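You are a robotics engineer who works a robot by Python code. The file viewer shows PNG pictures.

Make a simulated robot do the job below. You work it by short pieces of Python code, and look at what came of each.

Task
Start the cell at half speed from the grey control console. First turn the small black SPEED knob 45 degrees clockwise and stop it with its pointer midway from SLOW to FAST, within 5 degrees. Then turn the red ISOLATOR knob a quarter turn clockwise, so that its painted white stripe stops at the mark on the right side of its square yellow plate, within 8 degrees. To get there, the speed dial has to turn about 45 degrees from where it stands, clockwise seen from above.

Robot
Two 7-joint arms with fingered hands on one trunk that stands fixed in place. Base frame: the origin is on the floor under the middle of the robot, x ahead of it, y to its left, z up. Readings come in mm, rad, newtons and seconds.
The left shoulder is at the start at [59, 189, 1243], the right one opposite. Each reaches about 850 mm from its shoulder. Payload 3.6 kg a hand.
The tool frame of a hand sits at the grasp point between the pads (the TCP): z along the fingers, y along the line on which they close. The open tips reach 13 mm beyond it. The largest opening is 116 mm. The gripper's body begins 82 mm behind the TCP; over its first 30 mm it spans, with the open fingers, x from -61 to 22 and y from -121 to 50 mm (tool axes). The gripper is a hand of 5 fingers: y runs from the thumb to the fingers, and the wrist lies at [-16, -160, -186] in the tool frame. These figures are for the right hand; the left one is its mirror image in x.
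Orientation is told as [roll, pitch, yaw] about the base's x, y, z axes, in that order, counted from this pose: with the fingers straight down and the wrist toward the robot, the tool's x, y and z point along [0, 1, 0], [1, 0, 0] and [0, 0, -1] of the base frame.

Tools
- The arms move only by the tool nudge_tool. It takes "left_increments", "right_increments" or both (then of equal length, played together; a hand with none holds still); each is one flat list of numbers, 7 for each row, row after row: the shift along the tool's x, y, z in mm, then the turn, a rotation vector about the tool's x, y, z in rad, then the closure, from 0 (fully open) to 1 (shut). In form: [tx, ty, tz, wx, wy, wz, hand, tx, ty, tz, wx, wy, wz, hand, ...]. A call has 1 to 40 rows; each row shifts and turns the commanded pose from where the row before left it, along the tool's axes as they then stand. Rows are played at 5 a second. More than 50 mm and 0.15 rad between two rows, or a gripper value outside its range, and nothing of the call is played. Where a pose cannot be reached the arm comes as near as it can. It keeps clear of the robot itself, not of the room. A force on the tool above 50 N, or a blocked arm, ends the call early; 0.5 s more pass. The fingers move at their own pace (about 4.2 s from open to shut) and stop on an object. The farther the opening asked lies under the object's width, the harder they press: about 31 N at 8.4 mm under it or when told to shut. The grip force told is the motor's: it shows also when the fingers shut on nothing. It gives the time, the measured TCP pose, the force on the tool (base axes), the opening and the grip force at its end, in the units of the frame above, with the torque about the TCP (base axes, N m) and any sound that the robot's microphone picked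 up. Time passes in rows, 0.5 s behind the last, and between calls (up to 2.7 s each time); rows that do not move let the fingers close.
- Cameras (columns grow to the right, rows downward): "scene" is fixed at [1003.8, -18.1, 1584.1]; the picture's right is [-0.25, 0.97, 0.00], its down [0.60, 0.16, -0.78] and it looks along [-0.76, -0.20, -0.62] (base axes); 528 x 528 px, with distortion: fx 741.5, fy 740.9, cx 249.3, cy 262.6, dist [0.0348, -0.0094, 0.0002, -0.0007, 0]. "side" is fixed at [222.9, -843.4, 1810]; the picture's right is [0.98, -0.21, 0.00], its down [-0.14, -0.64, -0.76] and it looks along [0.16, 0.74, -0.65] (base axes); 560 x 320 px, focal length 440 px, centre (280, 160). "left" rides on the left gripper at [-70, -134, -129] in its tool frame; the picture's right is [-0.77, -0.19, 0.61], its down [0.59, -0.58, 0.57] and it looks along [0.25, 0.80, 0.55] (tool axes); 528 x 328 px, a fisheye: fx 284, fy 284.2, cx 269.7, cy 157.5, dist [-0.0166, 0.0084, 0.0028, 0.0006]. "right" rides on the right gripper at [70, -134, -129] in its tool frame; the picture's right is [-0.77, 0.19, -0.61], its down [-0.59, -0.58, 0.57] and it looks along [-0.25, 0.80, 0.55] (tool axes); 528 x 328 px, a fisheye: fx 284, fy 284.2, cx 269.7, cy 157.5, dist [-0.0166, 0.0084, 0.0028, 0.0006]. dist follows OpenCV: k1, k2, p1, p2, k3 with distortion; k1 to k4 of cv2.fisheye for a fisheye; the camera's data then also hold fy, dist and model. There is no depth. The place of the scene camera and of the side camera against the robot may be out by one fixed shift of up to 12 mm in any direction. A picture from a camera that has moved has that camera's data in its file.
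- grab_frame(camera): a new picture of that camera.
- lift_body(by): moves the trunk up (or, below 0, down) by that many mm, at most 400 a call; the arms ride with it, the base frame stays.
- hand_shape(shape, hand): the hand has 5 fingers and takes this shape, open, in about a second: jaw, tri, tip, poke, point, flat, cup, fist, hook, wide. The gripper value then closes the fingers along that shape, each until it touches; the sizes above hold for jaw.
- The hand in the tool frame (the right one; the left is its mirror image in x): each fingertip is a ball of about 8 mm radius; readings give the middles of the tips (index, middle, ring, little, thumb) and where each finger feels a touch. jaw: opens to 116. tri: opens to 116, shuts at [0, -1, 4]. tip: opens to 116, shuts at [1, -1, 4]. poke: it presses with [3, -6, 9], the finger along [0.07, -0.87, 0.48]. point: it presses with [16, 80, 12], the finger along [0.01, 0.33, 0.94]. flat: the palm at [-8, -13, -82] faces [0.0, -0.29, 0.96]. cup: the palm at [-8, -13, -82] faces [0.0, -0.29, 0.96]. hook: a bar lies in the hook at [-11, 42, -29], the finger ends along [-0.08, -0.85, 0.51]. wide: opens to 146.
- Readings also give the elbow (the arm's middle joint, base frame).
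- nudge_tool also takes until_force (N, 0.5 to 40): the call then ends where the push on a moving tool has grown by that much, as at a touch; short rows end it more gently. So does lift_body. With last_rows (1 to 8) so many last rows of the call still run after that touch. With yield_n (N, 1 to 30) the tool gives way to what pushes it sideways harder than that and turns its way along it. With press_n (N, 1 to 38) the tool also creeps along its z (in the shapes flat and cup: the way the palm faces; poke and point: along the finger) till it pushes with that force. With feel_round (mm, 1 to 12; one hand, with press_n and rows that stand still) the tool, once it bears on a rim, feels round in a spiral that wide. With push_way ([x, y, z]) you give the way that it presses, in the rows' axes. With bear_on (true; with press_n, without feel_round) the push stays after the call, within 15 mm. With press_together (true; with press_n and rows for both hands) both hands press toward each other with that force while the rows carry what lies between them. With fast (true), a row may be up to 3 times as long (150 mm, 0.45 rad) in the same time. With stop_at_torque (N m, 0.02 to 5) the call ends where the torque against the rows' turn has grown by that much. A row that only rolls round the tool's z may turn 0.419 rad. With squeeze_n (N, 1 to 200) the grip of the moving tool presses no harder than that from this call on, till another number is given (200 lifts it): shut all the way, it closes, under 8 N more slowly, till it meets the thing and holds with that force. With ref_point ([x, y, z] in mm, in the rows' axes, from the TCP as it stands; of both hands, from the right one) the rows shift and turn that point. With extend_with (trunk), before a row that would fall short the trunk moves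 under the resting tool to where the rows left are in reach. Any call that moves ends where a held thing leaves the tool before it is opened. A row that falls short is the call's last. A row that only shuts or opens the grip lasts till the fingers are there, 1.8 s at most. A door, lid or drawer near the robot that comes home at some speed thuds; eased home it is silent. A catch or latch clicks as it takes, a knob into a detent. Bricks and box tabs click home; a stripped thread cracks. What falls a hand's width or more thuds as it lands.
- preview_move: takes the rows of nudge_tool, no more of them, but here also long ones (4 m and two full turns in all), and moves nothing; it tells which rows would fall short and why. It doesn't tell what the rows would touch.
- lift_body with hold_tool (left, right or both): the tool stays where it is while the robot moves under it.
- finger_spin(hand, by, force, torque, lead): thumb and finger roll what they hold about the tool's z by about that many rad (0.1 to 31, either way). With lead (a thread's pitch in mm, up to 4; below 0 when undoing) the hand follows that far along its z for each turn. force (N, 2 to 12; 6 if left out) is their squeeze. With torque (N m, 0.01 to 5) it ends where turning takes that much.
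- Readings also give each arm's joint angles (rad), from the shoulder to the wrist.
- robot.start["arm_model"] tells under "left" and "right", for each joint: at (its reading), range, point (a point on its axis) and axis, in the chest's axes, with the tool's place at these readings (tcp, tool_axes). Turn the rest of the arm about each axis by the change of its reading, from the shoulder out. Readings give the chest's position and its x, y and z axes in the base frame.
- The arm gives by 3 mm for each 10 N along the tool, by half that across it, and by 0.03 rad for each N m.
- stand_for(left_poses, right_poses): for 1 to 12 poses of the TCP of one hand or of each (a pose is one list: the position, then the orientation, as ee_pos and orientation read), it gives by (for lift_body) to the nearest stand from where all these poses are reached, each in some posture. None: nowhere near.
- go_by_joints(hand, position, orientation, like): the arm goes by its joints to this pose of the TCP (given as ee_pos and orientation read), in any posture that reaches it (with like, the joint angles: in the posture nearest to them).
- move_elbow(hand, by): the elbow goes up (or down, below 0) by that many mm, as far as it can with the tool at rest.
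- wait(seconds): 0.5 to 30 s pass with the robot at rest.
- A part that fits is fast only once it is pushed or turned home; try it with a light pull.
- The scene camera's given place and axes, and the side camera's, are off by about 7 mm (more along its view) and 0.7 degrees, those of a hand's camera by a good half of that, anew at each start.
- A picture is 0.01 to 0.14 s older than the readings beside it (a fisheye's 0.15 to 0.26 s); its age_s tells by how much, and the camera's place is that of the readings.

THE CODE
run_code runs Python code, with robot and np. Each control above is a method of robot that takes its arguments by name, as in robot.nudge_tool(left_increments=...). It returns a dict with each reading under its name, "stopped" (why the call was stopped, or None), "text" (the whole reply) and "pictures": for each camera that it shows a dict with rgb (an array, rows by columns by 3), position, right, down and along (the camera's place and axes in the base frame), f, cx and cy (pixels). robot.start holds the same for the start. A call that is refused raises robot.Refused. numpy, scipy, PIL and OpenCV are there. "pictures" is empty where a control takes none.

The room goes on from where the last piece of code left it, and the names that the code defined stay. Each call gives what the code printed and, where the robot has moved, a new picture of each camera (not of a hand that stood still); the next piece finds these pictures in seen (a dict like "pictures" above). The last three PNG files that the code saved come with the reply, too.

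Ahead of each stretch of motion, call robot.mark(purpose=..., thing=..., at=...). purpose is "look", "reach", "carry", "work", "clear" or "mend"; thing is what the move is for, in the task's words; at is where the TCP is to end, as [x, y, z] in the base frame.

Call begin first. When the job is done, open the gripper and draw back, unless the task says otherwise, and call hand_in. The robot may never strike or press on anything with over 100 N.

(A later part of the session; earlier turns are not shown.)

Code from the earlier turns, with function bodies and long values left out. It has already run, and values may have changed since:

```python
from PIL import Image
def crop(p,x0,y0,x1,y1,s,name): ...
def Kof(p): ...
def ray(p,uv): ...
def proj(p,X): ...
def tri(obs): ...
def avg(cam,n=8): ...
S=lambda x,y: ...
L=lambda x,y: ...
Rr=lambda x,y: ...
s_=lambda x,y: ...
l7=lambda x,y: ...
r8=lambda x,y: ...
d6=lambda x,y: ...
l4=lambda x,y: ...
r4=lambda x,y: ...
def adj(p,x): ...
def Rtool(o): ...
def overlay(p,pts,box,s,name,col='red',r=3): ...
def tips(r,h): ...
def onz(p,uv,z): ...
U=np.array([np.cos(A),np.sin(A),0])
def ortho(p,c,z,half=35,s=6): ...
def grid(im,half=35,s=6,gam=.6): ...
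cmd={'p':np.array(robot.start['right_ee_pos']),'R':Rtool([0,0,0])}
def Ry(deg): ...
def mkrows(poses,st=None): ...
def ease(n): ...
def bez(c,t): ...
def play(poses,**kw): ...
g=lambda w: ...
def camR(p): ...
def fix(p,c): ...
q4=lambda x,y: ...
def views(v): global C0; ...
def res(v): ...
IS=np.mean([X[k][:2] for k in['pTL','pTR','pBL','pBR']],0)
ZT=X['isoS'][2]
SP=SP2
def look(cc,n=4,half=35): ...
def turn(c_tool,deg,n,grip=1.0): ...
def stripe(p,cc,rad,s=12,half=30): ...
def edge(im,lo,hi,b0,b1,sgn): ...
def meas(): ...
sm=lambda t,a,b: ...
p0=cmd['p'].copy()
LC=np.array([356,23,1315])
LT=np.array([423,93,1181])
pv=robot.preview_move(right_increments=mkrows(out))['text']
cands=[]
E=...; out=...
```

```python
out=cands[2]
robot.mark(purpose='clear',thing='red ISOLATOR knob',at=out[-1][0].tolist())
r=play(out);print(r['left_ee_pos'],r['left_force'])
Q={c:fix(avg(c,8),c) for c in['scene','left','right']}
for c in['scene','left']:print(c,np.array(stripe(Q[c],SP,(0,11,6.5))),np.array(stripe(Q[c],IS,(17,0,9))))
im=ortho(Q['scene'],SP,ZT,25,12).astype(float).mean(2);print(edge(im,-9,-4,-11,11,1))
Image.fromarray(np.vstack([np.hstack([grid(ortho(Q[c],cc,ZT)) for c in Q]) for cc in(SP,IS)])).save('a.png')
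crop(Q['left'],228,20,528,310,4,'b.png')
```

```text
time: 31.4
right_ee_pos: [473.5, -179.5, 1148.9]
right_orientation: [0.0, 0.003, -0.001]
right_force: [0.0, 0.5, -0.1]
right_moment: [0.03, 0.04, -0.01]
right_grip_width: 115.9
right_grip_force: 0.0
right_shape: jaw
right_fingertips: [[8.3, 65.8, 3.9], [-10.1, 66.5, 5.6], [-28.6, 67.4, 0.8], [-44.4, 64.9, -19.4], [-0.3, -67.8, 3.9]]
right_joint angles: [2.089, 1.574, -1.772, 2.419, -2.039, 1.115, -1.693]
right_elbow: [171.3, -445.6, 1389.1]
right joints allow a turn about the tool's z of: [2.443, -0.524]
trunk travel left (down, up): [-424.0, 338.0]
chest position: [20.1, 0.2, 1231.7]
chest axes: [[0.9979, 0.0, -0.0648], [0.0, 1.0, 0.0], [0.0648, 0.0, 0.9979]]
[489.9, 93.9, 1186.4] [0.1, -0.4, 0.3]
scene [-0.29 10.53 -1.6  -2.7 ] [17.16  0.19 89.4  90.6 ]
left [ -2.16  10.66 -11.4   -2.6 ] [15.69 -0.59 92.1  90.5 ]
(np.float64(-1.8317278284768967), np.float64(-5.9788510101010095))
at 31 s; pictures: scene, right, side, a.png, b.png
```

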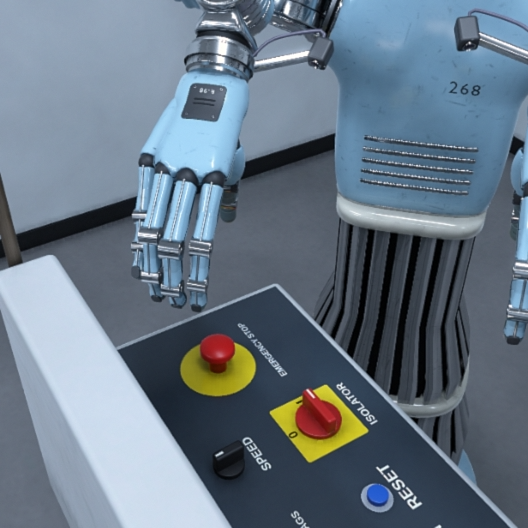

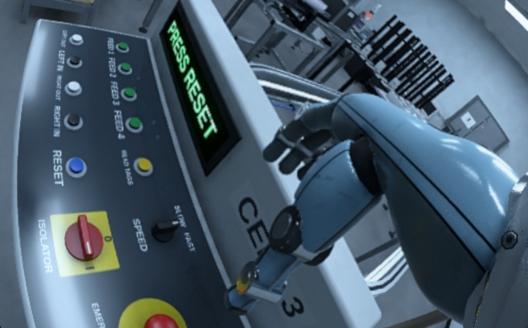

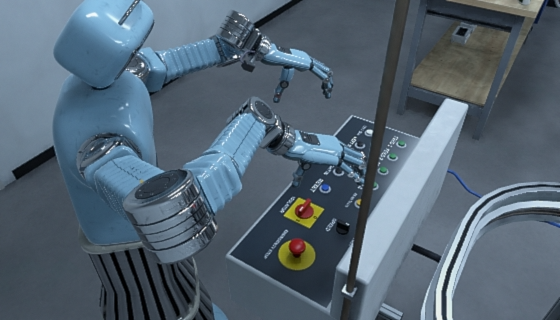

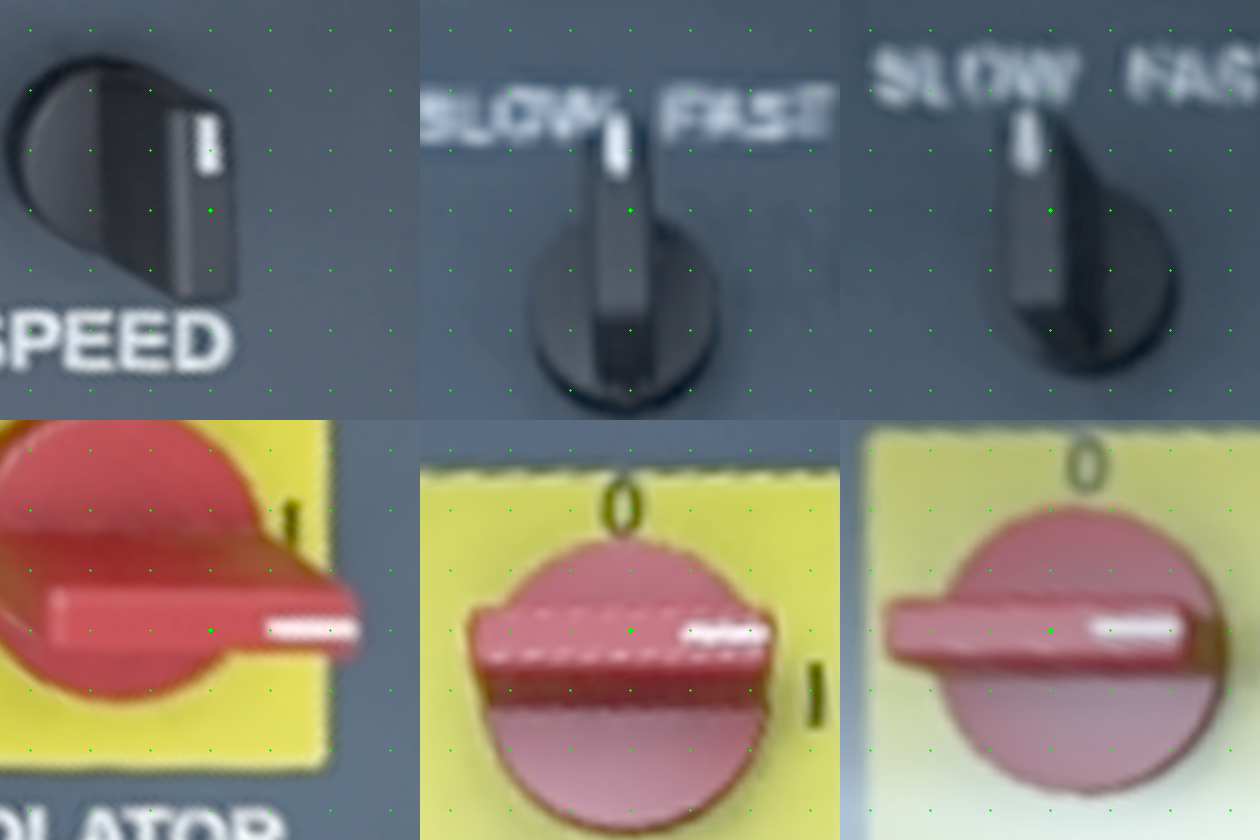

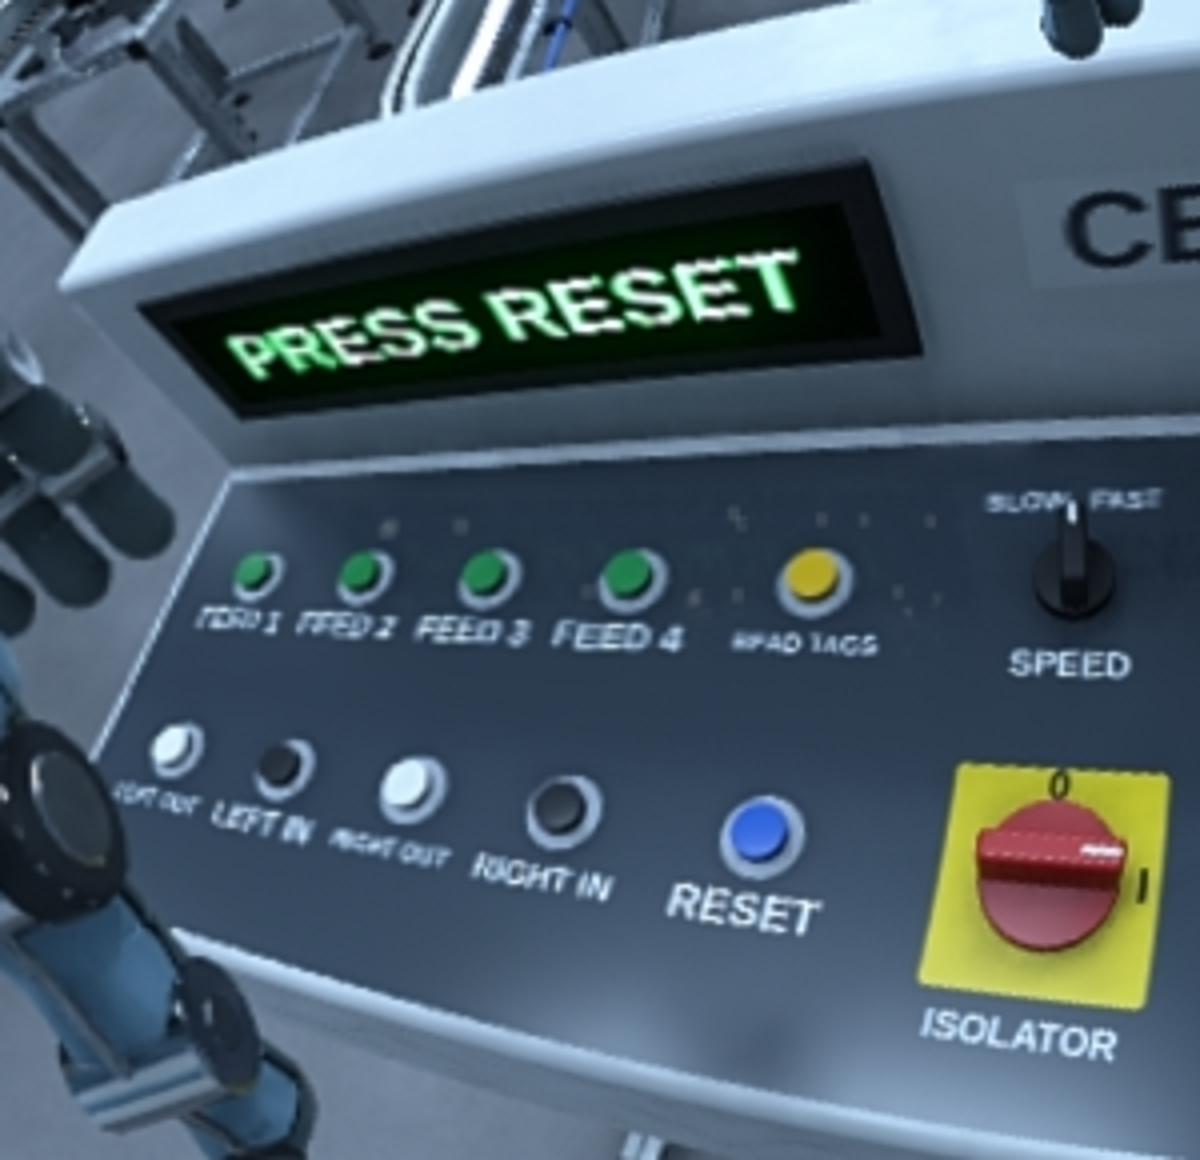

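Request:
hand_in()

```text
Handed in.
```

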